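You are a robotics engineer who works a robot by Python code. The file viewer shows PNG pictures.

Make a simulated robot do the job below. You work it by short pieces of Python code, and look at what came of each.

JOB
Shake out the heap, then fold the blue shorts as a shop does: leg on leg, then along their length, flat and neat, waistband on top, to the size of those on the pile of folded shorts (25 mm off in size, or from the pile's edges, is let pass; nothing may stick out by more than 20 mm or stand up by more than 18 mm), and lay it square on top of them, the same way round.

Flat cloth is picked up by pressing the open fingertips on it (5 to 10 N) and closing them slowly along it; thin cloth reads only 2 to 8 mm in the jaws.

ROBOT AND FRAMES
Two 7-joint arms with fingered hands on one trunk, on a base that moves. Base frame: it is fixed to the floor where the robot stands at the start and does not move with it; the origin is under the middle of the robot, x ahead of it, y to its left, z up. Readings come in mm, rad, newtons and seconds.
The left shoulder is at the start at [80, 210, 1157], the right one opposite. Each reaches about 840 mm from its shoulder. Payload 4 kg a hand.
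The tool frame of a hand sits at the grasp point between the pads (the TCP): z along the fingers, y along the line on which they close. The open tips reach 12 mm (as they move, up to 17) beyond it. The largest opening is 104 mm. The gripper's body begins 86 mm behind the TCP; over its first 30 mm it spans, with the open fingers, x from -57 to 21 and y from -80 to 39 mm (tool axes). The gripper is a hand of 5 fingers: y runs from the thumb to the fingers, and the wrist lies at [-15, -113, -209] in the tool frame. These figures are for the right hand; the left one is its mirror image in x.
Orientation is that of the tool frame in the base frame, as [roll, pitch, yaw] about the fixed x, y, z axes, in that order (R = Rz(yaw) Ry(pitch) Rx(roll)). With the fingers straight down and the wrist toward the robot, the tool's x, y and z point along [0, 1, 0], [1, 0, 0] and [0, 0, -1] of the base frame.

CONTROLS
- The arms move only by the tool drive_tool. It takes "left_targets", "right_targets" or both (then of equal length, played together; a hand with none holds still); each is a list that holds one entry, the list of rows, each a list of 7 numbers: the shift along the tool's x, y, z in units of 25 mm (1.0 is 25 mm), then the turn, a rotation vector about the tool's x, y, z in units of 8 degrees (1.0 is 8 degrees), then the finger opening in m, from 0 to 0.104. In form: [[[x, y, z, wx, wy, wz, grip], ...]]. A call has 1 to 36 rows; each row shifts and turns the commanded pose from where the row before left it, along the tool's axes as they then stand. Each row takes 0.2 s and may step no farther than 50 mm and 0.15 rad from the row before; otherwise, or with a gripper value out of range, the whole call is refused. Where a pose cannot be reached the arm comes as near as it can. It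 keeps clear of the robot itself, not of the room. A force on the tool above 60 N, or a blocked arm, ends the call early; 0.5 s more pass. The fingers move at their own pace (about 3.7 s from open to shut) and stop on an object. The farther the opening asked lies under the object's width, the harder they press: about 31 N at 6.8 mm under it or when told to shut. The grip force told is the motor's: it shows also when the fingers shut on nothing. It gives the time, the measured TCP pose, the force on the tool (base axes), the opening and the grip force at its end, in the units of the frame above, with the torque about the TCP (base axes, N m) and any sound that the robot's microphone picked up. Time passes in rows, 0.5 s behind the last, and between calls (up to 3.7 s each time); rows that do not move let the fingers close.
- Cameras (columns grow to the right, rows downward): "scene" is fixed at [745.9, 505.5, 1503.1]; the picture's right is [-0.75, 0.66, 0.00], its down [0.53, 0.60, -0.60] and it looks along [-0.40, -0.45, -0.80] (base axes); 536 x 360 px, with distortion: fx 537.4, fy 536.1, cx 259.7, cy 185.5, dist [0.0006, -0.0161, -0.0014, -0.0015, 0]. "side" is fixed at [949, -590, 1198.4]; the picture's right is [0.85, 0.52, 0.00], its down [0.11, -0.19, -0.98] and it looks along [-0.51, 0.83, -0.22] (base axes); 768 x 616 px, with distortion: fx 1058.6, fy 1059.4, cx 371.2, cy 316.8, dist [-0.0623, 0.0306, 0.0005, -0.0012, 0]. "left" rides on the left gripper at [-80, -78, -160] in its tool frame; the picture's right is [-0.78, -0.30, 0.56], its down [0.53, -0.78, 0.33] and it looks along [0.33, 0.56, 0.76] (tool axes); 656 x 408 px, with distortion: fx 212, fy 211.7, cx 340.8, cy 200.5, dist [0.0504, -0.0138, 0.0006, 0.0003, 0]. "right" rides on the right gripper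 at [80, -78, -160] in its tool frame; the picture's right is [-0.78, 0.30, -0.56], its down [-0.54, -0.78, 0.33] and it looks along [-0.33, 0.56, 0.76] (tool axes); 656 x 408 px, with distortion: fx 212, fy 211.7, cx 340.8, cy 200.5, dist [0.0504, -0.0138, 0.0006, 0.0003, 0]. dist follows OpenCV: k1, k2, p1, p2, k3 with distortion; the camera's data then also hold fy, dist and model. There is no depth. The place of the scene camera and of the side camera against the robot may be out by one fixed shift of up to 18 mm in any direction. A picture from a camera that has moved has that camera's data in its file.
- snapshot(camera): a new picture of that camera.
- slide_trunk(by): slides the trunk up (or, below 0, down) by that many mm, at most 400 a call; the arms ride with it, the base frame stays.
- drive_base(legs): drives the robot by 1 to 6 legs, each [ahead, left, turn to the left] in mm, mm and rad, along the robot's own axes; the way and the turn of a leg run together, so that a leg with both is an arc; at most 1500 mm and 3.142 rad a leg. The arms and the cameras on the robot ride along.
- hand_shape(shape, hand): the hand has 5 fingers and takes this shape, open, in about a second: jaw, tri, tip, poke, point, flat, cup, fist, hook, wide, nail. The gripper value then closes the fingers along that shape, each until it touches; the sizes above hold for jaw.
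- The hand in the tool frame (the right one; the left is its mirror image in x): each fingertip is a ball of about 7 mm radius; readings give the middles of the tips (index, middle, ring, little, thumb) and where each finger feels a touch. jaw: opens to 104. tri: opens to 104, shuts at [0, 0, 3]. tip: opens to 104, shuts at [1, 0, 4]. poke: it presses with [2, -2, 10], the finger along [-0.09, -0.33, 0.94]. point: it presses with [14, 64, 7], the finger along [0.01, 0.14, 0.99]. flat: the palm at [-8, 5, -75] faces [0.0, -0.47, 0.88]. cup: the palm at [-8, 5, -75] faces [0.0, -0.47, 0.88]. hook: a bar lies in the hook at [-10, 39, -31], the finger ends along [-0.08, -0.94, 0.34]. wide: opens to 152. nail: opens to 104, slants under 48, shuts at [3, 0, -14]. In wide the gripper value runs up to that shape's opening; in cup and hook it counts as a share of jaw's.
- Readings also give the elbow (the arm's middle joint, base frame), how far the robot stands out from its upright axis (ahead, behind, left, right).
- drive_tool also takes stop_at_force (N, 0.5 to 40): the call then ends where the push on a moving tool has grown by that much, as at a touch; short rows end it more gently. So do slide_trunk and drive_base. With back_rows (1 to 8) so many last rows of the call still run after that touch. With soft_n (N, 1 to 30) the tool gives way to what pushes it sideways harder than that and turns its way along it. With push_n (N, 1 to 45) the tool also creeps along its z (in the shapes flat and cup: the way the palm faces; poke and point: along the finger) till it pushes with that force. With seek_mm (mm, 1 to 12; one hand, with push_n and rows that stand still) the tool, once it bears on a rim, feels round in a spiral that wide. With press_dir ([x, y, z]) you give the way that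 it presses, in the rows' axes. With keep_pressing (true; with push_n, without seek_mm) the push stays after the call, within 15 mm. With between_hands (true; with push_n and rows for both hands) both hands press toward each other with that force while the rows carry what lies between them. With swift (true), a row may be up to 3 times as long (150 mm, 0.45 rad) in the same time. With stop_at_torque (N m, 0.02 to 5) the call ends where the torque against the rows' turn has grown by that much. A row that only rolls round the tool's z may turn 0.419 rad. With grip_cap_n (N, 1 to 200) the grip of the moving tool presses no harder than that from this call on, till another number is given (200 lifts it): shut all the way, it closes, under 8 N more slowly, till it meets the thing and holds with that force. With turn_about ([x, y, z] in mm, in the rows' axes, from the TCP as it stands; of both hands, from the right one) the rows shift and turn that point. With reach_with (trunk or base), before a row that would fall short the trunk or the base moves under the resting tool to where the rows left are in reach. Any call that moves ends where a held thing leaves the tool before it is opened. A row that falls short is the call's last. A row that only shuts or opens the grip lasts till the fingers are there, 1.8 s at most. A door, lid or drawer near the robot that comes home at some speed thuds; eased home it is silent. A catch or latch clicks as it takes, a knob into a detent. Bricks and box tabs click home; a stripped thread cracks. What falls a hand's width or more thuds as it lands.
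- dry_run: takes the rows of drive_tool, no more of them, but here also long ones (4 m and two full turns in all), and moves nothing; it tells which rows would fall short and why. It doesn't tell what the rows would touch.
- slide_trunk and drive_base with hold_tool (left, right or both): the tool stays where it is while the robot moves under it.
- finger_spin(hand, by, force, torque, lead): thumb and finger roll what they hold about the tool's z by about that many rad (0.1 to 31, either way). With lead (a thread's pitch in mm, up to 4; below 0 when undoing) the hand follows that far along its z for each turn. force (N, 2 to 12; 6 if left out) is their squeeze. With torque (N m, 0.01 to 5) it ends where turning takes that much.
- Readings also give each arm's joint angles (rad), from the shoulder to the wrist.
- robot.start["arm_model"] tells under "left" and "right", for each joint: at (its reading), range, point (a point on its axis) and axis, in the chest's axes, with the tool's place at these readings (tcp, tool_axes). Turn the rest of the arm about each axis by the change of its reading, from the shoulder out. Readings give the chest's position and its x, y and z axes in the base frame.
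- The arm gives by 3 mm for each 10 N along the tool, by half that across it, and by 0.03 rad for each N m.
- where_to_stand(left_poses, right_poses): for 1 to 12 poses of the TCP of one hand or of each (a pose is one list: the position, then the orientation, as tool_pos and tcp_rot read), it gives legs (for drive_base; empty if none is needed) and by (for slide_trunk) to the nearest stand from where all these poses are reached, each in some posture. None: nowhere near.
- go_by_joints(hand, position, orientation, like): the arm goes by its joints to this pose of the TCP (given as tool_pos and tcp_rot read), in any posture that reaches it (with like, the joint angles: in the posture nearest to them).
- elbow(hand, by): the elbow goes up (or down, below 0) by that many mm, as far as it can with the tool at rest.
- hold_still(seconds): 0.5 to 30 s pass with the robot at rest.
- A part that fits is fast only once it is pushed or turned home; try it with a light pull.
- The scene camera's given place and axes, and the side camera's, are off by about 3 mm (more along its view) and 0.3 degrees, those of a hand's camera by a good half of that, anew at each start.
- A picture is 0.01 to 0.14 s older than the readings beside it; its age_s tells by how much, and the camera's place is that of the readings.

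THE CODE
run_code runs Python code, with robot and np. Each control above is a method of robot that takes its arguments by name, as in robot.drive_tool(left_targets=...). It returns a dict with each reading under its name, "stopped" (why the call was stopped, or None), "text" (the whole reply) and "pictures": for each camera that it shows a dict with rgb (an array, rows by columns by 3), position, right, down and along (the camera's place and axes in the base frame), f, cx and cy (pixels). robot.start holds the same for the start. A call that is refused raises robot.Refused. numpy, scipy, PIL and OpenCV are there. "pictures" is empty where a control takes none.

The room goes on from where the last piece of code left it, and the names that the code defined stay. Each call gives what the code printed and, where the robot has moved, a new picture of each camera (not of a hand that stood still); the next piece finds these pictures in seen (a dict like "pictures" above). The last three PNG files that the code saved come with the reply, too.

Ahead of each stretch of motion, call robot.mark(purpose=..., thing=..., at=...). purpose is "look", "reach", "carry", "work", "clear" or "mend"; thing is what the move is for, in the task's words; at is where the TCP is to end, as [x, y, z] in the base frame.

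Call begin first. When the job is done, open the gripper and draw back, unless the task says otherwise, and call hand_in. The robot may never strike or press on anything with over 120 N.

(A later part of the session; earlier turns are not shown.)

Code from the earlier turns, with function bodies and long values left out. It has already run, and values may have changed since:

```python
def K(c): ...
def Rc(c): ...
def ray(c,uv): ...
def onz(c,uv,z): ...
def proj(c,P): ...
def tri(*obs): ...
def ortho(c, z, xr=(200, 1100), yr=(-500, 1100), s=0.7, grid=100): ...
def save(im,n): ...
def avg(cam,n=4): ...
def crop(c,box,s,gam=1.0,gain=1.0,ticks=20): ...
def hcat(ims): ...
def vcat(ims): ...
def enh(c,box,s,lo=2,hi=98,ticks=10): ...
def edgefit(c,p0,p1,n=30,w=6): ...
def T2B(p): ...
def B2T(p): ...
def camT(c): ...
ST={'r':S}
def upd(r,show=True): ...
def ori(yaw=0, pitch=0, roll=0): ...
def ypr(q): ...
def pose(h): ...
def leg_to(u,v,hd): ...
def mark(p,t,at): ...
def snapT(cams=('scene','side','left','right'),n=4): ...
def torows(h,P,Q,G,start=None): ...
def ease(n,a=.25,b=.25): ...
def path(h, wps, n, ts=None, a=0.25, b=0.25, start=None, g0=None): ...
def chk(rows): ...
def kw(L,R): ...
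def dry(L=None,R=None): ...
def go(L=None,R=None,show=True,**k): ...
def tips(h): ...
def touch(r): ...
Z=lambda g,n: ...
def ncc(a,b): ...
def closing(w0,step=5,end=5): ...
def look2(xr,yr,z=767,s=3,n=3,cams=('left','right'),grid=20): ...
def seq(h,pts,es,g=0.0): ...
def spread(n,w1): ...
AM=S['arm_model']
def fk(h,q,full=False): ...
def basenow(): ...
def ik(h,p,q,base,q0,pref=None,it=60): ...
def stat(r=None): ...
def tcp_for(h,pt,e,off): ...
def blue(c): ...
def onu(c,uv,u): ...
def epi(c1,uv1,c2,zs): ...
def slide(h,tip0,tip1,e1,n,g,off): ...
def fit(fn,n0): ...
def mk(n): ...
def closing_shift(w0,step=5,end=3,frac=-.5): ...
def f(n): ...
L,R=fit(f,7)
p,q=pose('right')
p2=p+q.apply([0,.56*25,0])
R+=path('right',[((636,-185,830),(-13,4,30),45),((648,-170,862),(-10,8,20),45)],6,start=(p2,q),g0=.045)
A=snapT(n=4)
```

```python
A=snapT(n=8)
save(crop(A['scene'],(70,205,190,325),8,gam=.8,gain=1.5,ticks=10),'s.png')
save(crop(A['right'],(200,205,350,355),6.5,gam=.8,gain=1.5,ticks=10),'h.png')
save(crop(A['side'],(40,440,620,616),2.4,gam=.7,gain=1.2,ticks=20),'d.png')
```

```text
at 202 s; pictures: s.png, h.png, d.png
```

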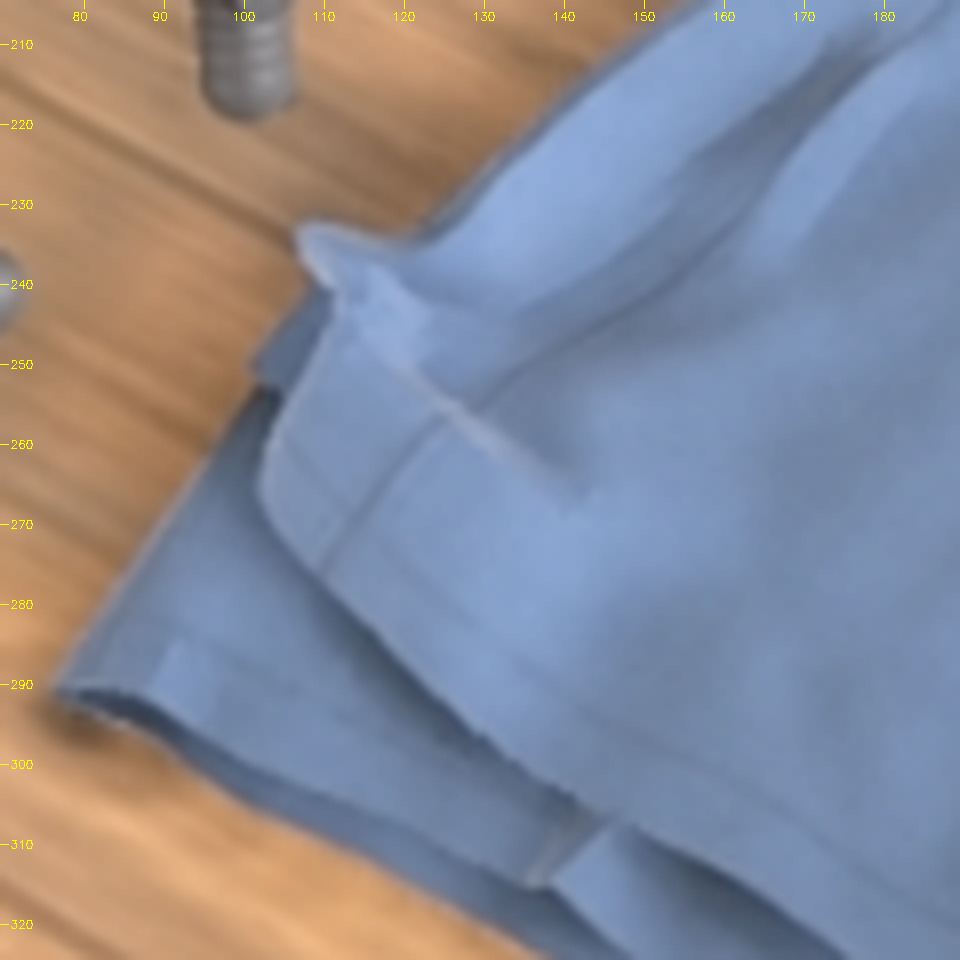

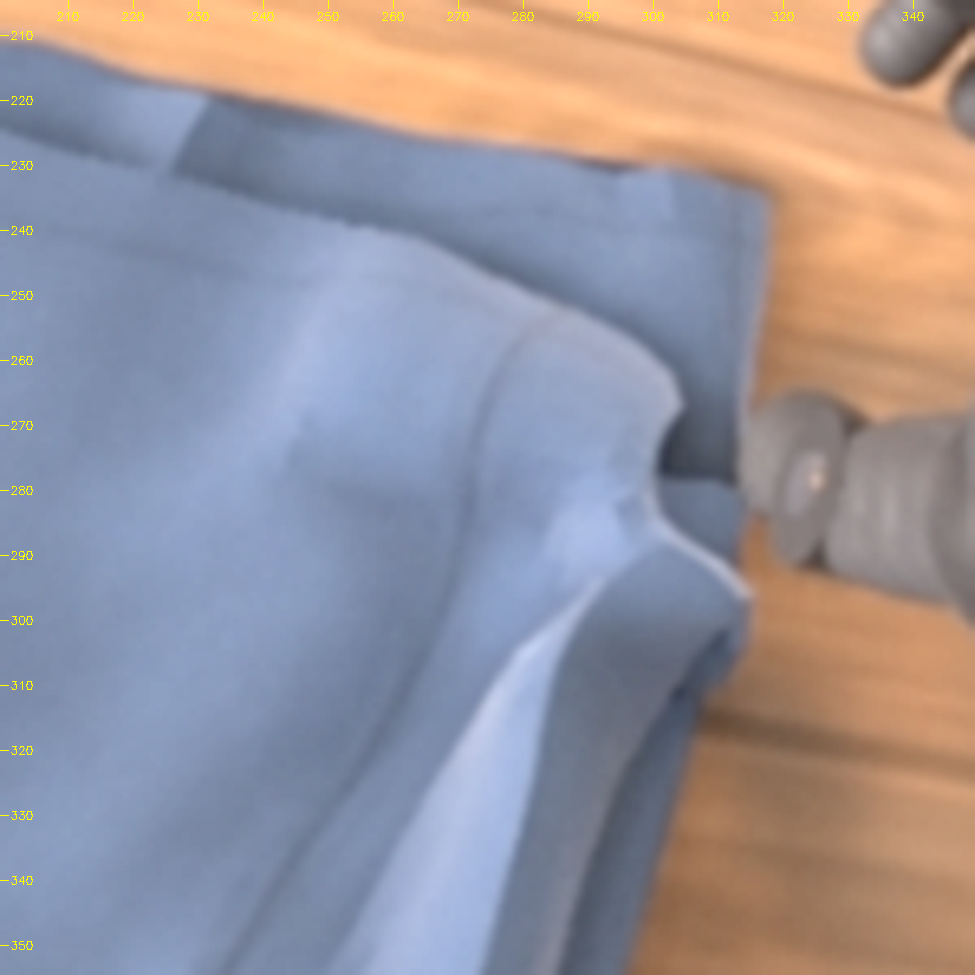

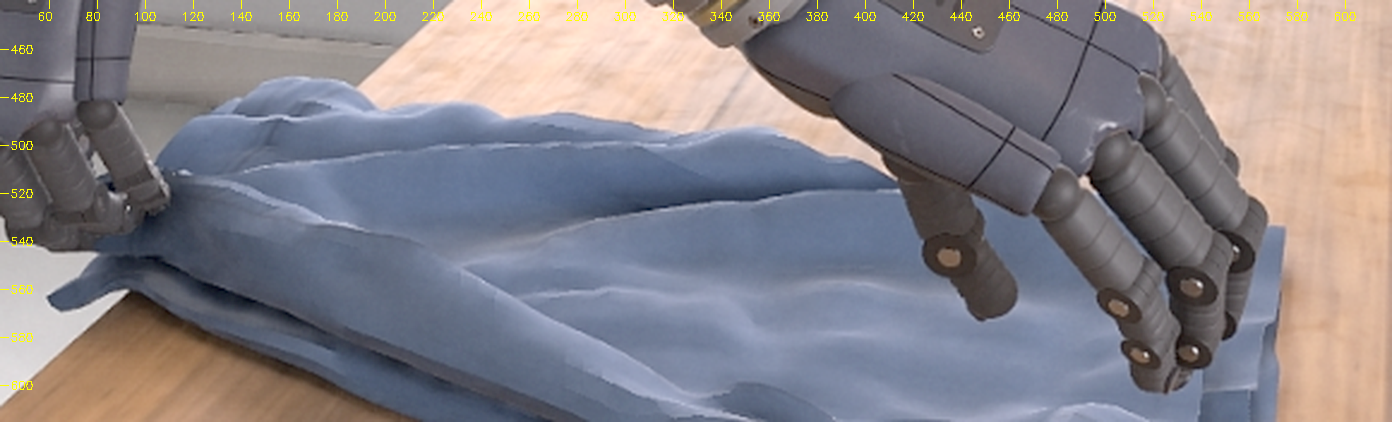

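```python
S,Rr=A['scene'],A['right']
print('seam end',tri((S,(110,276)),(Rr,(285,252))))
print('ridge tip',tri((S,(107,234)),(Rr,(315,296))))
print('B corner',tri((S,(77,291)),(Rr,(318,234))))
print('bottom hem',tri((S,(101,252)),(Rr,(313,279))))
print('T inner',tri((S,(225,347)),(Rr,(88,201))))
print('roll',tri((S,(102,264)),(Rr,(304,266))))
for px in [(125,257),(145,245),(165,232)]:
    for z in (775,785,795):
        P=onz(S,px,z);print(px,P.round(0),proj(Rr,P[None]).round(0))
for px in [(300,498),(360,493),(420,495),(160,473),(260,484)]:
    print(px,[np.round(ray(A['side'],px)[0]+ray(A['side'],px)[1]*(v-ray(A['side'],px)[0][1])/ray(A['side'],px)[1][1]) for v in (50,100)])
```

```text
seam end (array([ 661.6, -127.9,  784.7]), [0.4, 0.4])
ridge tip (array([ 614.6, -168.2,  803.9]), [0.3, 0.3])
B corner (array([ 702.3, -162.4,  771.2]), [1.1, 1.1])
bottom hem (array([ 637.2, -166. ,  785.1]), [0.1, 0.1])
T inner (array([669.1,  75.3, 786.2]), [2.6, 2.6])
roll (array([ 651.2, -153.3,  781.2]), [0.2, 0.2])
(125, 257) [ 622. -134.  775.] [[281. 290.]]
(125, 257) [ 626. -129.  785.] [[277. 283.]]
(125, 257) [ 629. -124.  795.] [[274. 276.]]
(145, 245) [ 590. -121.  775.] [[257. 323.]]
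(145, 245) [ 593. -116.  785.] [[253. 315.]]
(145, 245) [ 597. -111.  795.] [[249. 308.]]
(165, 232) [ 555. -108.  775.] [[227. 368.]]
(165, 232) [ 559. -103.  785.] [[222. 360.]]
(165, 232) [563. -99. 795.] [[216. 352.]]
(300, 498) [array([433.,  50., 810.]), array([417., 100., 789.])]
(360, 493) [array([492.,  50., 821.]), array([479., 100., 800.])]
(420, 495) [array([549.,  50., 824.]), array([540., 100., 803.])]
(160, 473) [array([289.,  50., 822.]), array([265., 100., 802.])]
(260, 484) [array([393.,  50., 821.]), array([375., 100., 800.])]
at 202 s; pictures: none, as the robot has not moved
```

```python
b=basenow();print(b)
q0=ST['r']['right_joint angles']
print(np.round(AM['right']['range'],2).tolist())
for e in [(80,0,0),(80,0,-10),(80,0,8),(70,0,0),(60,0,0)]:
    for P in [(642,-119,773),(675,85,1030),(680,-160,800)]:
        for du in (0,60):
            bb=list(b);bb[0]+=du
            x,err,pts=ik('right',P,ori(*e),bb,q0,pref=.1)
            print(e,P,du,round(err,1),x.round(2),pts[3].round(0))
```

```text
(np.float64(-5.09939155511329), np.float64(84.28200404456246), np.float64(-0.1591252328921507), np.float64(1237.5))
[[-1.87, 1.87], [-1.15, 2.16], [-2.57, 2.57], [0.03, 2.57], [-2.86, 2.86], [-2.01, 2.01], [-3.0, 3.0]]
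(80, 0, 0) (642, -119, 773) 0 23.4 [ 0.2   1.14 -1.21  0.03  1.88 -1.19 -1.83] [ 333. -200. 1106.]
(80, 0, 0) (642, -119, 773) 60 0.0 [ 0.45  1.04 -1.33  0.46  1.81 -1.16 -1.65] [ 354. -258. 1082.]
(80, 0, 0) (675, 85, 1030) 0 5.3 [-0.15  1.56 -1.21  0.03  1.82 -1.36 -1.28] [ 372. -103. 1229.]
(80, 0, 0) (675, 85, 1030) 60 0.0 [ 0.16  1.47 -1.29  0.73  1.79 -1.27 -0.92] [ 423. -196. 1201.]
(80, 0, 0) (680, -160, 800) 0 48.8 [ 0.25  1.2  -1.21  0.03  1.87 -1.22 -1.84] [ 336. -215. 1123.]
(80, 0, 0) (680, -160, 800) 60 5.8 [ 0.28  1.18 -1.22  0.03  1.87 -1.3  -1.86] [ 391. -222. 1116.]
(80, 0, -10) (642, -119, 773) 0 0.0 [ 0.26  1.1  -1.2   0.15  1.87 -1.07 -1.9 ] [ 322. -214. 1094.]
(80, 0, -10) (642, -119, 773) 60 0.0 [ 0.63  0.98 -1.42  0.76  1.73 -0.97 -1.61] [ 320. -291. 1068.]
(80, 0, -10) (675, 85, 1030) 0 0.0 [ 0.05  1.5  -1.27  0.5   1.74 -1.17 -1.11] [ 370. -163. 1210.]
(80, 0, -10) (675, 85, 1030) 60 0.0 [ 0.26  1.46 -1.35  0.97  1.69 -1.1  -0.84] [ 415. -225. 1200.]
(80, 0, -10) (680, -160, 800) 0 22.3 [ 0.25  1.18 -1.17  0.03  1.88 -1.13 -1.97] [ 334. -216. 1117.]
(80, 0, -10) (680, -160, 800) 60 0.0 [ 0.52  1.08 -1.29  0.48  1.8  -1.1  -1.77] [ 350. -276. 1091.]
(80, 0, 8) (642, -119, 773) 0 45.4 [ 0.2   1.15 -1.23  0.03  1.88 -1.26 -1.74] [ 335. -200. 1109.]
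(80, 0, 8) (642, -119, 773) 60 3.0 [ 0.22  1.12 -1.24  0.03  1.89 -1.33 -1.76] [ 389. -205. 1101.]
(80, 0, 8) (675, 85, 1030) 0 26.7 [-0.14  1.56 -1.22  0.03  1.87 -1.42 -1.22] [ 372. -107. 1227.]
(80, 0, 8) (675, 85, 1030) 60 0.0 [ 0.06  1.49 -1.24  0.47  1.85 -1.4  -0.99] [ 429. -165. 1206.]
(80, 0, 8) (680, -160, 800) 0 70.9 [ 0.25  1.21 -1.23  0.03  1.87 -1.29 -1.75] [ 338. -215. 1126.]
(80, 0, 8) (680, -160, 800) 60 28.0 [ 0.27  1.19 -1.25  0.03  1.87 -1.37 -1.77] [ 393. -221. 1119.]
(70, 0, 0) (642, -119, 773) 0 9.0 [ 0.2   1.13 -1.18  0.03  1.88 -1.11 -1.7 ] [ 331. -200. 1103.]
(70, 0, 0) (642, -119, 773) 60 0.0 [ 0.56  1.   -1.38  0.64  1.76 -1.03 -1.42] [ 335. -279. 1073.]
(70, 0, 0) (675, 85, 1030) 0 0.0 [-0.03  1.52 -1.24  0.31  1.76 -1.24 -0.98] [ 372. -138. 1216.]
(70, 0, 0) (675, 85, 1030) 60 0.0 [ 0.22  1.46 -1.32  0.87  1.7  -1.16 -0.67] [ 418. -214. 1199.]
(70, 0, 0) (680, -160, 800) 0 34.4 [ 0.25  1.19 -1.19  0.03  1.87 -1.14 -1.71] [ 335. -216. 1120.]
(70, 0, 0) (680, -160, 800) 60 0.0 [ 0.41  1.12 -1.25  0.29  1.83 -1.17 -1.61] [ 370. -254. 1102.]
(60, 0, 0) (642, -119, 773) 0 0.0 [ 0.29  1.08 -1.22  0.21  1.83 -0.99 -1.47] [ 318. -222. 1091.]
(60, 0, 0) (642, -119, 773) 60 0.0 [ 0.64  0.98 -1.45  0.78  1.68 -0.9  -1.18] [ 319. -294. 1069.]
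(60, 0, 0) (675, 85, 1030) 0 0.0 [ 0.06  1.49 -1.28  0.52  1.67 -1.13 -0.68] [ 369. -165. 1209.]
(60, 0, 0) (675, 85, 1030) 60 0.0 [ 0.26  1.45 -1.35  0.98  1.59 -1.09 -0.4 ] [ 414. -225. 1199.]
(60, 0, 0) (680, -160, 800) 0 19.7 [ 0.25  1.18 -1.17  0.03  1.86 -1.06 -1.57] [ 334. -215. 1117.]
(60, 0, 0) (680, -160, 800) 60 0.0 [ 0.54  1.08 -1.31  0.52  1.76 -1.02 -1.35] [ 347. -279. 1091.]
at 202 s; pictures: none, as the robot has not moved
```

```python
qL=ST['r']['left_joint angles']
for bb in ([55,84,0,1238],[65,100,0,1238]):
    print(bb)
    x=qL
    for P,e in [((240,-41,793),(-90,-28,0)),((243,10,870),(-90,-20,0)),((246,88,912),(-90,-10,0)),((246,88,912),(-90,-10,10))]:
        x,err,pts=ik('left',P,ori(*e),bb,x,pref=.1);print('L',P,e,round(err,1),x.round(2),pts[3].round(0))
    x=q0
    for P,e in [((642,-119,773),(80,0,-6)),((670,-60,900),(85,0,-12)),((680,85,1030),(88,0,-20)),((685,-160,800),(78,30,-15)),((685,-160,800),(78,30,-25))]:
        x,err,pts=ik('right',P,ori(*e),bb,x,pref=.1);print('R',P,e,round(err,1),x.round(2),pts[3].round(0))
```

```text
[55, 84, 0, 1238]
L (240, -41, 793) (-90, -28, 0) 0.0 [-0.31  0.7  -1.46  1.51  0.67 -1.44  0.18] [ 322.  253. 1008.]
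L (243, 10, 870) (-90, -20, 0) 0.0 [ 0.05  0.71 -1.58  1.94  0.69 -1.55  0.19] [ 328.  322. 1012.]
L (246, 88, 912) (-90, -10, 0) 0.0 [ 0.69  0.77 -1.88  2.3   0.76 -1.42  0.04] [ 287.  443. 1029.]
L (246, 88, 912) (-90, -10, 10) 0.0 [ 0.61  0.82 -2.01  2.37  0.51 -1.42  0.16] [ 308.  436. 1041.]
R (642, -119, 773) (80, 0, -6) 0.0 [ 0.57  1.   -1.39  0.66  1.76 -1.05 -1.61] [ 333. -281. 1073.]
R (670, -60, 900) (85, 0, -12) 0.0 [ 0.56  1.17 -1.34  0.94  1.67 -1.1  -1.36] [ 356. -290. 1116.]
R (680, 85, 1030) (88, 0, -20) 0.0 [ 0.3   1.39 -1.28  1.07  1.56 -1.07 -0.99] [ 408. -234. 1178.]
R (685, -160, 800) (78, 30, -15) 7.5 [ 0.45  1.01 -0.84  0.03  2.07 -1.36 -2.32] [ 349. -250. 1068.]
R (685, -160, 800) (78, 30, -25) 0.0 [ 0.59  0.84 -0.75  0.36  1.96 -1.21 -2.33] [ 304. -259. 1028.]
[65, 100, 0, 1238]
L (240, -41, 793) (-90, -28, 0) 0.0 [-0.39  0.72 -1.43  1.47  0.68 -1.43  0.22] [ 332.  251. 1012.]
L (243, 10, 870) (-90, -20, 0) 0.0 [-0.05  0.72 -1.54  1.9   0.68 -1.55  0.24] [ 342.  319. 1013.]
L (246, 88, 912) (-90, -10, 0) 0.0 [ 0.58  0.75 -1.85  2.29  0.72 -1.45  0.11] [ 308.  438. 1023.]
L (246, 88, 912) (-90, -10, 10) 0.0 [ 0.48  0.8  -1.96  2.35  0.48 -1.46  0.23] [ 330.  426. 1035.]
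R (642, -119, 773) (80, 0, -6) 0.0 [ 0.64  0.99 -1.4   0.7   1.75 -1.06 -1.62] [ 332. -277. 1071.]
R (670, -60, 900) (85, 0, -12) 0.0 [ 0.62  1.16 -1.35  0.99  1.67 -1.12 -1.36] [ 354. -287. 1114.]
R (680, 85, 1030) (88, 0, -20) 0.0 [ 0.37  1.37 -1.29  1.14  1.56 -1.08 -0.98] [ 410. -235. 1174.]
R (685, -160, 800) (78, 30, -15) 6.2 [ 0.49  1.01 -0.86  0.03  2.08 -1.39 -2.33] [ 354. -242. 1067.]
R (685, -160, 800) (78, 30, -25) 0.0 [ 0.64  0.84 -0.77  0.38  1.96 -1.24 -2.34] [ 306. -251. 1026.]
at 202 s; pictures: none, as the robot has not moved
```

```python
mark('mend','rolled side seam of the blue shorts',(642,-118,790))
r=upd(robot.drive_base(legs=[leg_to(68,78,0)],hold_tool='both'))
R=fit(lambda n:path('right',[((645,-135,842),(55,2,0),50),((642,-118,812),(80,0,-6),50)],n,ts=[.7,1]),12)
dry(None,R)
r=go(None,R)
print(tips('right').round(0))
A=snapT(n=4)
save(crop(A['scene'],(50,185,210,345),6,gam=.8,gain=1.4,ticks=10),'s.png')
save(hcat([ortho(A[k],788,xr=(540,740),yr=(-220,-20),s=4,grid=20) for k in ['scene','right']]),'o.png')
```

```text
stopped: None clock 204.1
left T [240.  -41.2 793.2] ypr [-90.  -28.    0.2] F [ 0.7 -1.  -0.5] w 0.0 gf 30.8 elb [ 328.  251. 1001.]
right T [ 648.6 -170.7  862.4] ypr [-9.8  7.8 20.4] F [-0.7 -0.2  0.3] w 42.5 gf 0.1 elb [ 214. -336. 1031.]
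base T [66. 80.] hd 0.2 chest z 1237.8
q [-0.326, 0.667, -1.45, 1.543, 0.625, -1.47, 0.211] [1.173, 0.812, -1.525, 1.489, 0.691, -0.702, 0.635]
steps [(np.float64(9.2), np.float64(0.142))]
every row is in reach
right fingertips at the last pose, as now bent (base frame): [[638.0, 116.0, 807.0], [654.0, 119.0, 808.0], [671.0, 121.0, 813.0], [684.0, 125.0, 828.0], [652.0, 58.0, 808.0]]
stopped: None clock 207.6
left T [240.7 -41.4 793. ] ypr [-90.  -28.    0.1] F [ 0.7 -0.1 -0.8] w 0.0 gf 30.4 elb [ 327.  251. 1000.]
right T [ 642.3 -117.5  811.5] ypr [80.   0.1 -6. ] F [ 0.2 -1.4  2.1] w 48.8 gf 0.0 elb [ 331. -310. 1083.]
base T [66. 80.] hd 0.2 chest z 1237.4
q [-0.326, 0.667, -1.45, 1.543, 0.625, -1.47, 0.213] [0.707, 1.038, -1.45, 0.908, 1.716, -1.059, -1.447]
[[ 642.  -85.  807.]
 [ 659.  -88.  808.]
 [ 675.  -91.  814.]
 [ 690.  -90.  828.]
 [ 638. -150.  808.]]
at 208 s; pictures: scene, right, side, s.png, o.png
```

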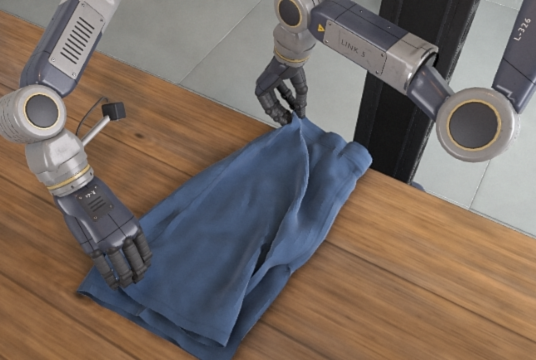

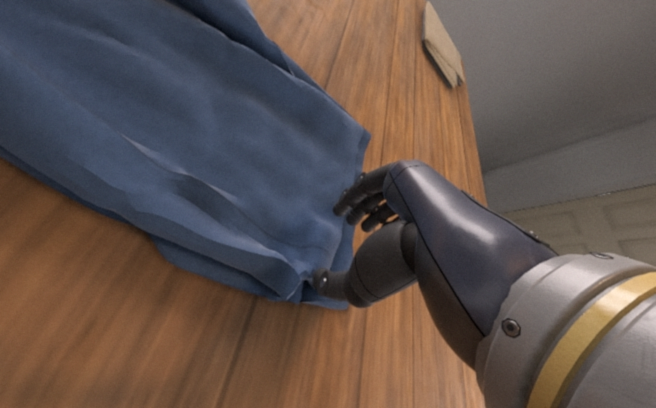

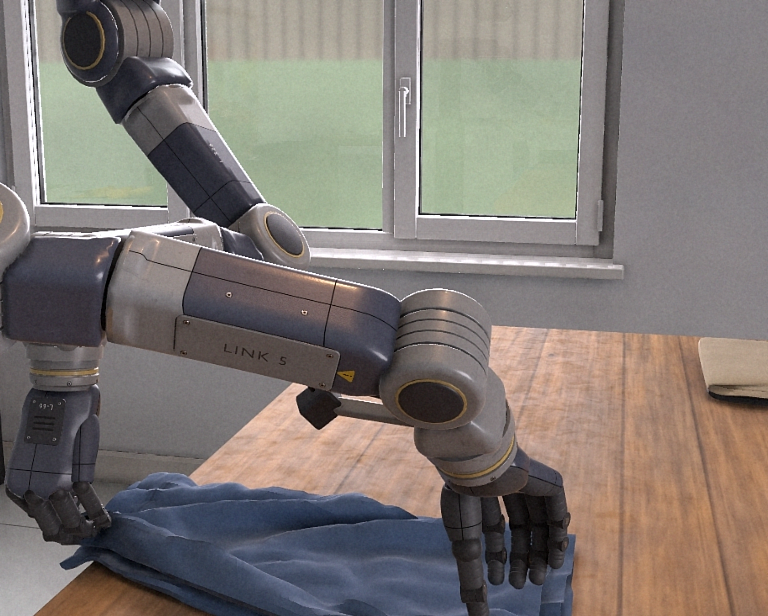

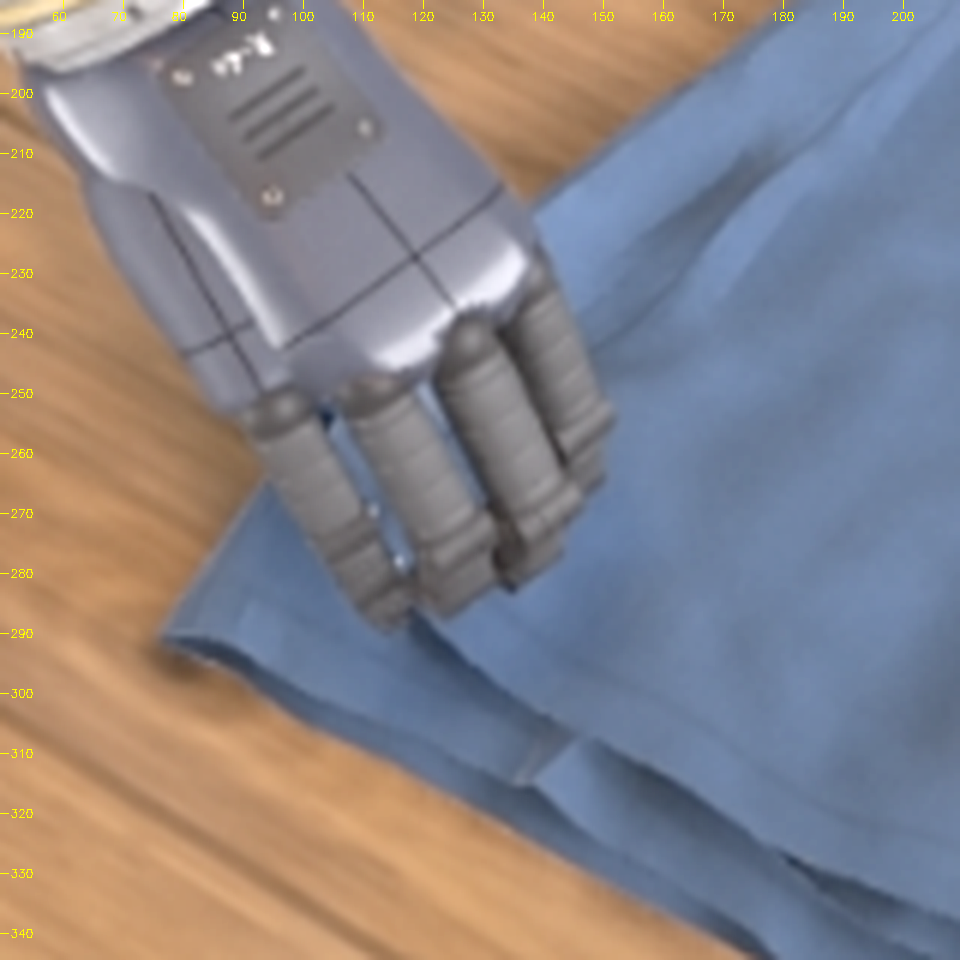

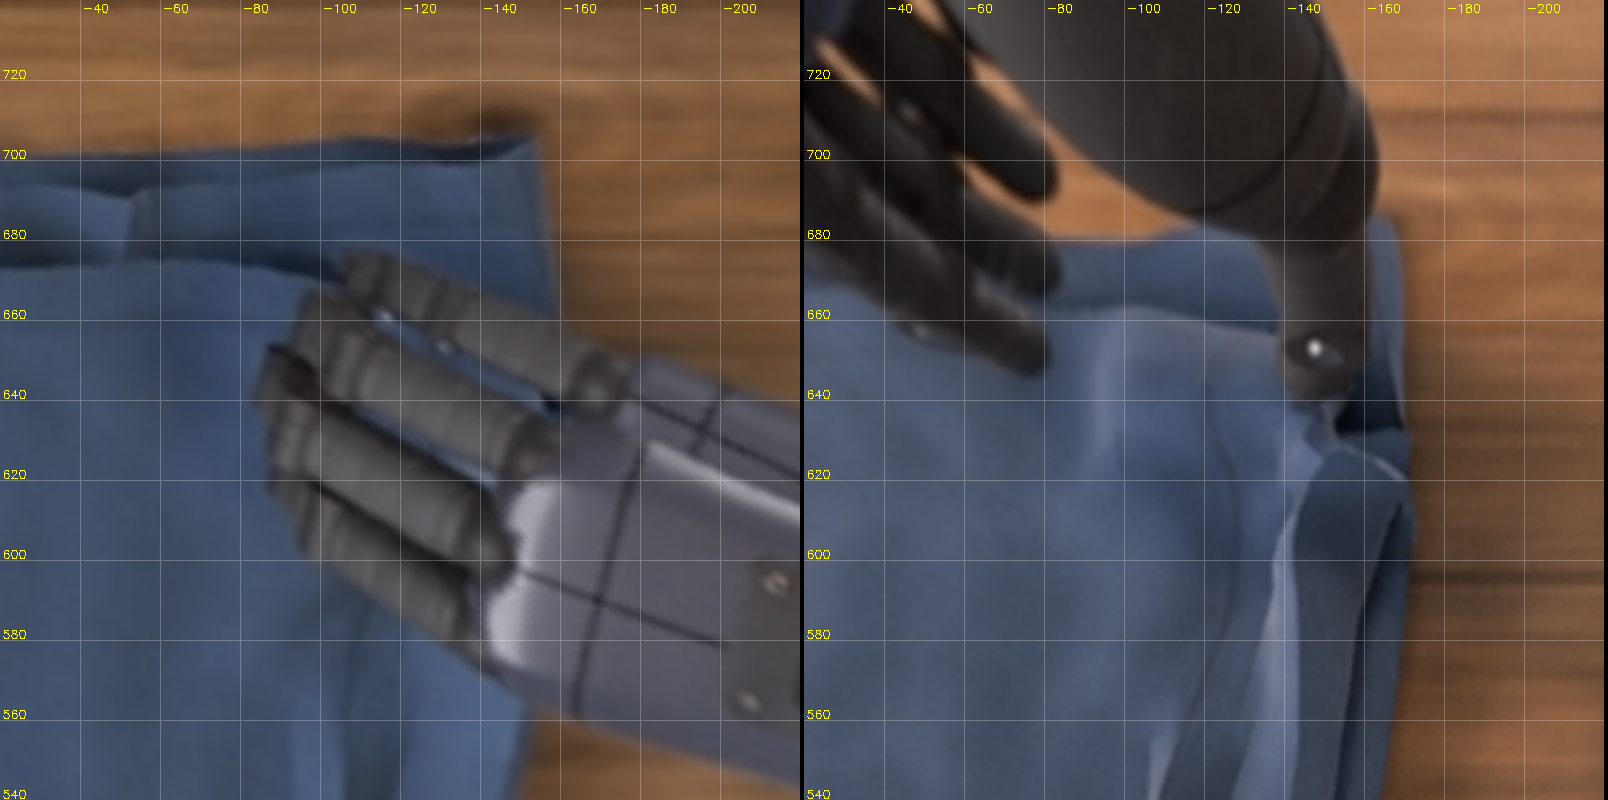

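```python
mark('mend','rolled side seam of the blue shorts',(642,-114,778))
R=path('right',[((642,-113,800),(80,0,-6),46),((642,-113,784),(80,0,-6),46)],4,ts=[.45,1])
r=go(None,R,show=False)
r=go(None,Z(.046,4)+closing(46,4,4),push_n=7)
print(tips('right').round(0))
A=snapT(n=4)
save(crop(A['scene'],(50,185,210,345),6,gam=.8,gain=1.4,ticks=10),'s.png')
save(crop(A['right'],(240,150,420,330),5,gam=.8,gain=1.6,ticks=10),'h.png')
```

```text
stopped: None clock 215.9
left T [240.4 -41.3 793.1] ypr [-90.  -28.    0.2] F [ 0.8 -0.2 -0.4] w 0.0 gf 31.2 elb [ 327.  251. 1001.]
right T [ 643.7 -113.1  775.1] ypr [79.9  0.3 -6. ] F [-1.  -0.1  7.8] w 3.9 gf 31.0 elb [ 335. -294. 1070.]
base T [66. 80.] hd 0.2 chest z 1237.8
q [-0.328, 0.667, -1.449, 1.539, 0.625, -1.468, 0.211] [0.646, 0.986, -1.44, 0.782, 1.742, -1.016, -1.546]
[[ 640. -103.  771.]
 [ 657. -107.  773.]
 [ 672. -113.  778.]
 [ 686. -114.  791.]
 [ 645. -113.  777.]]
at 216 s; pictures: scene, right, side, s.png, h.png
```

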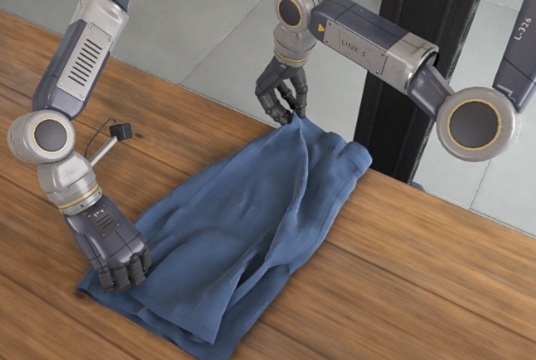

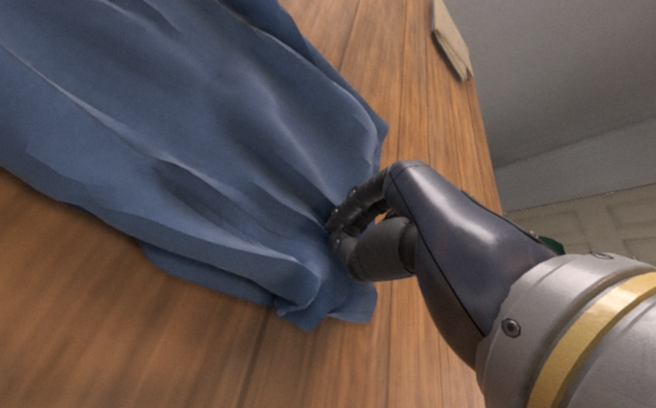

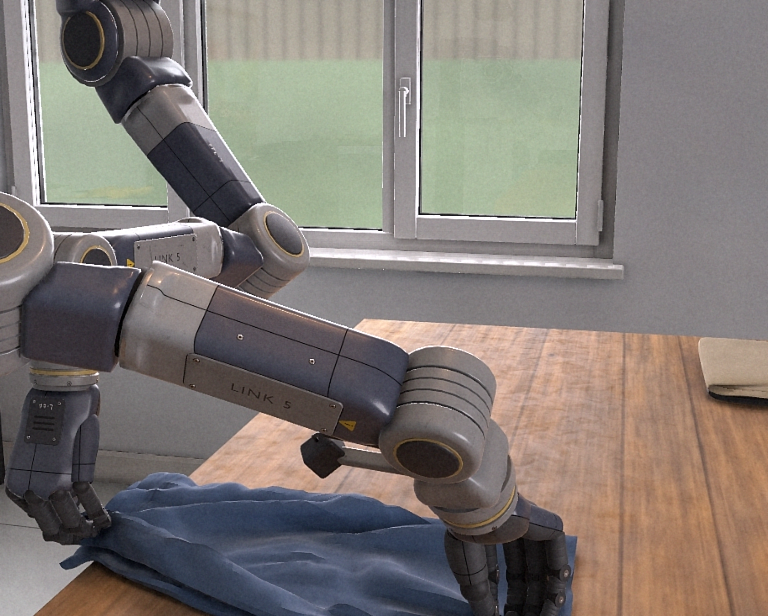

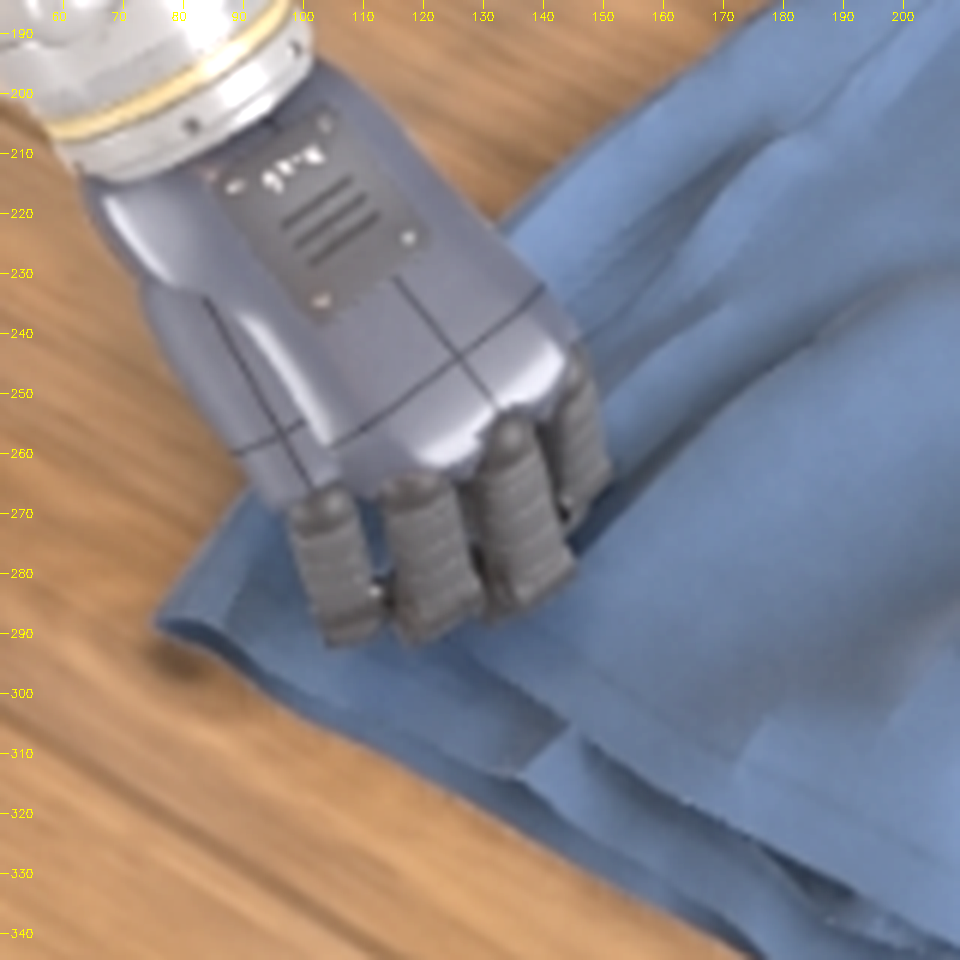

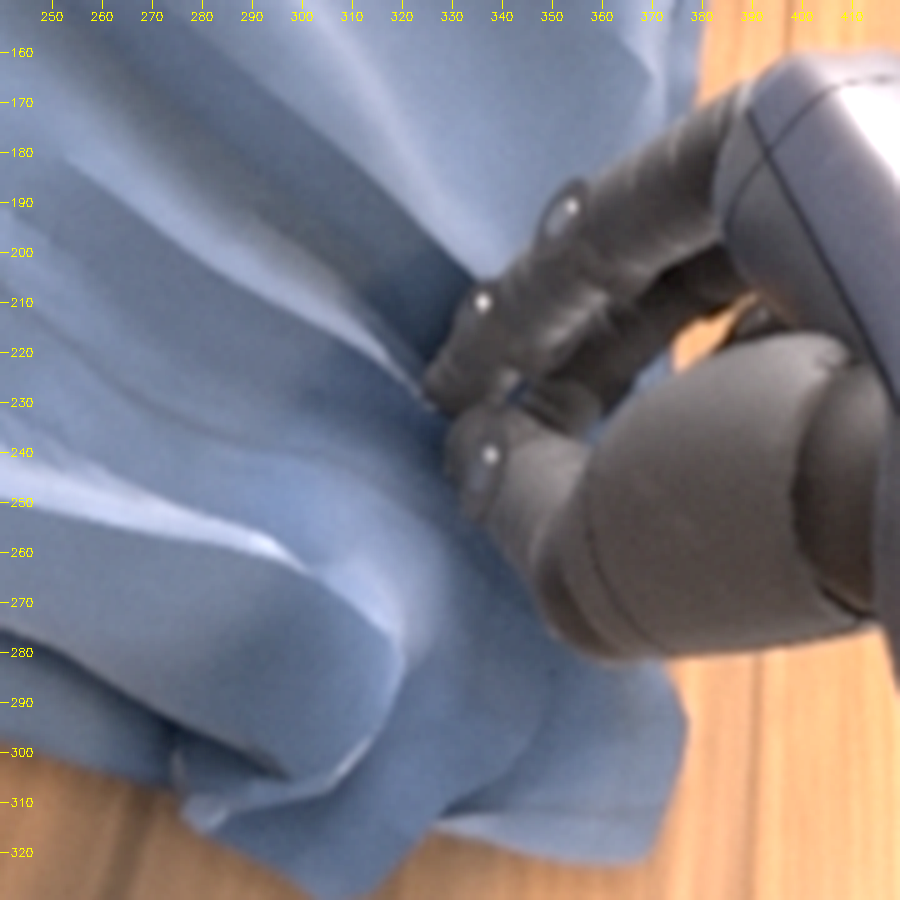

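```python
mark('mend','rolled side seam of the blue shorts',(648,-113,822))
R=path('right',[((648,-113,822),(80,0,-6),0)],5)
r=go(None,R)
print(tips('right').round(0))
A=snapT(n=4)
save(crop(A['scene'],(50,185,210,345),6,gam=.8,gain=1.4,ticks=10),'s.png')
save(crop(A['right'],(220,150,420,350),5,gam=.8,gain=1.6,ticks=10),'h.png')
```

```text
stopped: None clock 217.3
left T [240.6 -41.5 793.1] ypr [-89.9 -28.1   0.1] F [ 0.1  0.8 -0.3] w 0.0 gf 31.1 elb [ 327.  251. 1001.]
right T [ 647.4 -113.6  819.5] ypr [79.9 -0.2 -6.1] F [ 0.1 -0.1 -0.1] w 2.7 gf 31.6 elb [ 335. -309. 1086.]
base T [66. 80.] hd 0.2 chest z 1237.8
q [-0.326, 0.667, -1.45, 1.541, 0.625, -1.47, 0.211] [0.689, 1.049, -1.435, 0.908, 1.7, -1.066, -1.422]
[[ 643. -103.  815.]
 [ 661. -107.  818.]
 [ 676. -116.  823.]
 [ 690. -115.  836.]
 [ 648. -112.  821.]]
at 217 s; pictures: scene, right, side, s.png, h.png
```

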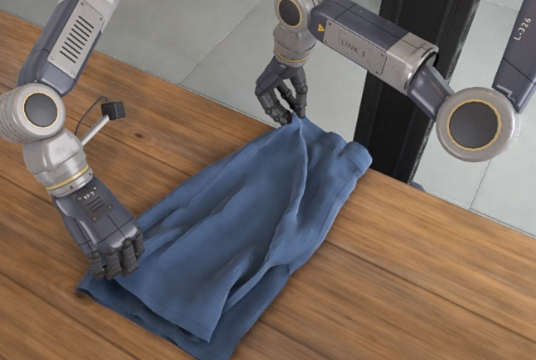

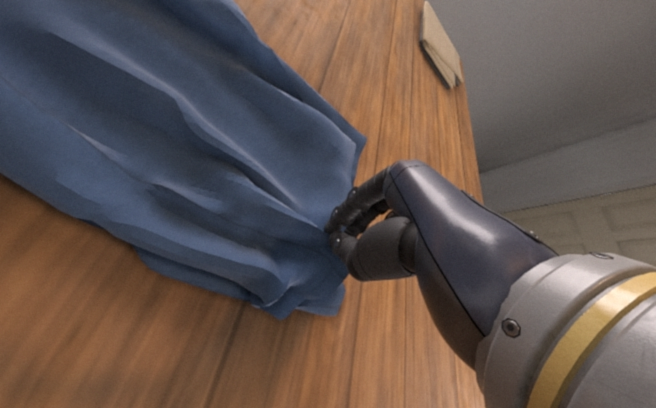

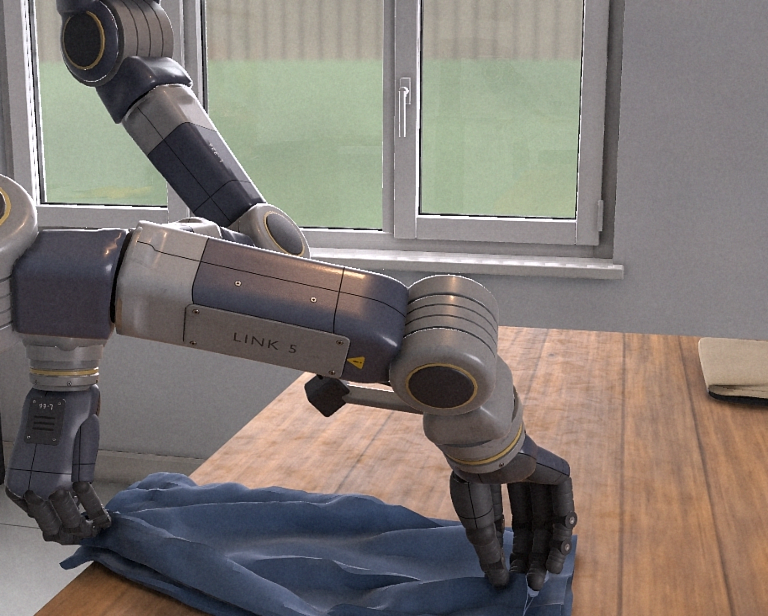

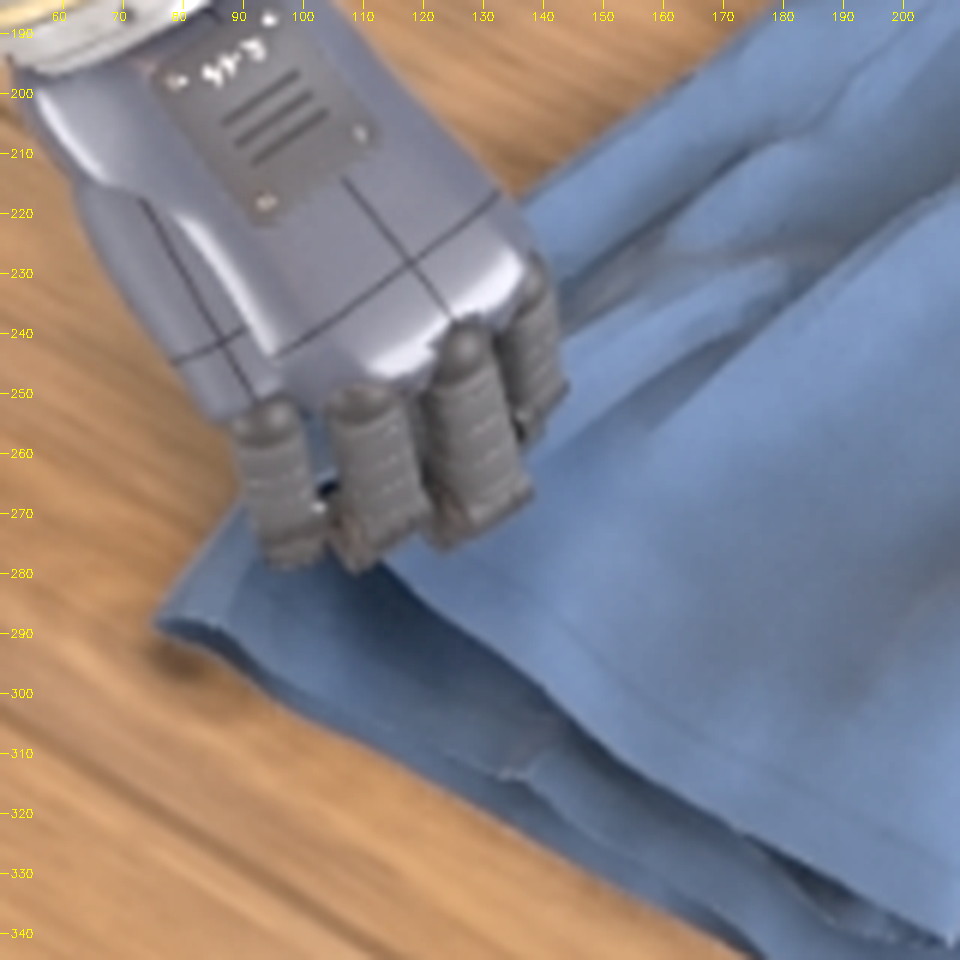

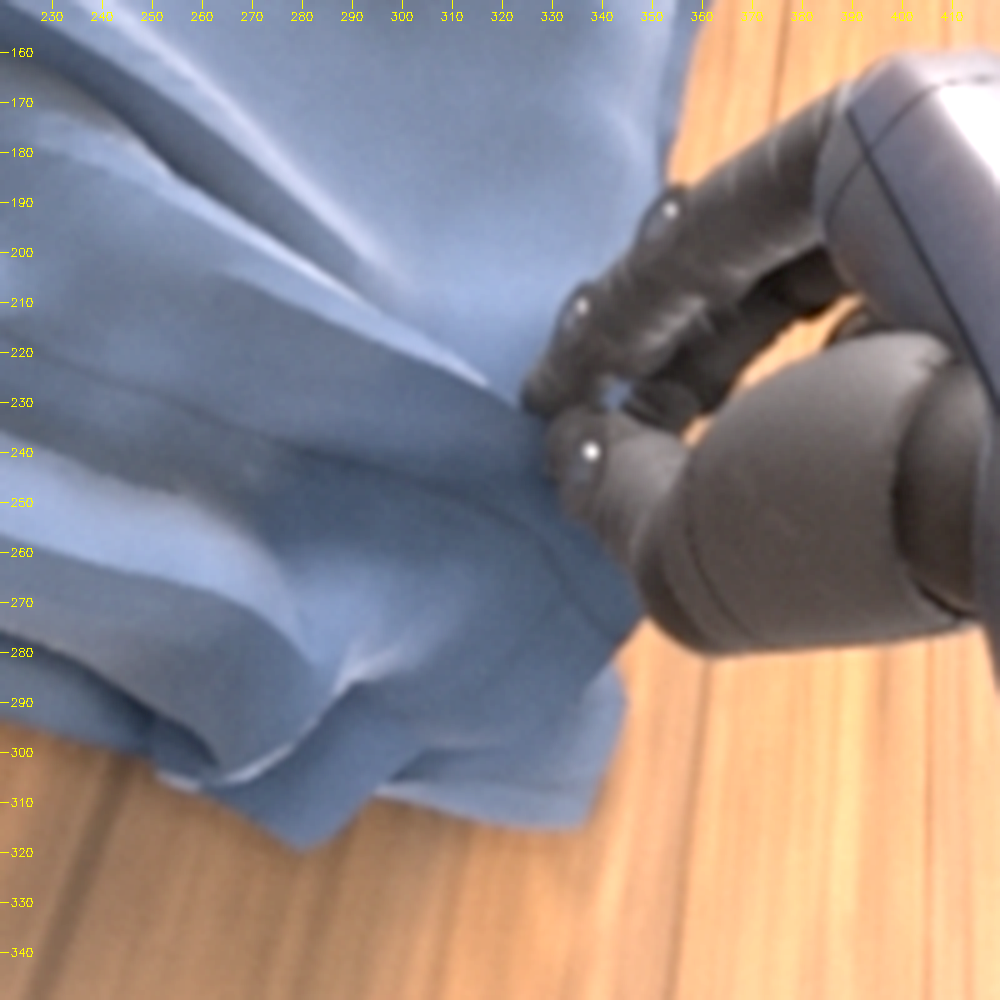

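```python
def f(n):
    L=path('left',[((243,-5,858),(-90,-20,0),0),((246,82,910),(-90,-8,0),0)],n,ts=[.5,1])
    R=path('right',[((668,-35,925),(84,0,-12),0),((679,92,1024),(88,0,-16),0)],n,ts=[.5,1])
    return L,R
L,R=fit(f,14);dry(L,R)
mark('mend','top leg of the blue shorts',(679,92,1024))
r=go(L,R)
A=snapT(n=4)
save(crop(A['scene'],(130,70,420,360),3.8,gam=.8,gain=1.2),'s.png')
save(crop(A['side'],(40,230,620,616),2.4,gam=.7,gain=1.2,ticks=20),'d.png')
```

```text
steps [(np.float64(20.3), np.float64(0.041)), (np.float64(31.0), np.float64(0.024))]
every row is in reach
left fingertips at the last pose, as now bent (base frame): [[203.0, 151.0, 906.0], [220.0, 156.0, 904.0], [234.0, 164.0, 909.0], [250.0, 165.0, 922.0], [209.0, 161.0, 909.0]]
right fingertips at the last pose, as now bent (base frame): [[608.0, 306.0, 1017.0], [624.0, 312.0, 1023.0], [641.0, 310.0, 1030.0], [651.0, 316.0, 1046.0], [615.0, 301.0, 1024.0]]
stopped: None clock 221.4
left T [245.9  83.7 909.9] ypr [-89.9  -7.8   0.1] F [ 1.6 -2.3 -0.1] w 0.0 gf 31.3 elb [ 281.  443. 1017.]
right T [ 678.6   93.5 1022.9] ypr [ 88.    0.  -15.7] F [-1.1 -1.  -0.5] w 2.3 gf 30.9 elb [ 425. -236. 1191.]
base T [66. 80.] hd 0.2 chest z 1238.6
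q [0.759, 0.714, -1.986, 2.344, 0.667, -1.408, 0.038] [0.304, 1.426, -1.361, 1.082, 1.658, -1.059, -0.944]
at 222 s; pictures: scene, right, left, side, s.png, d.png
```

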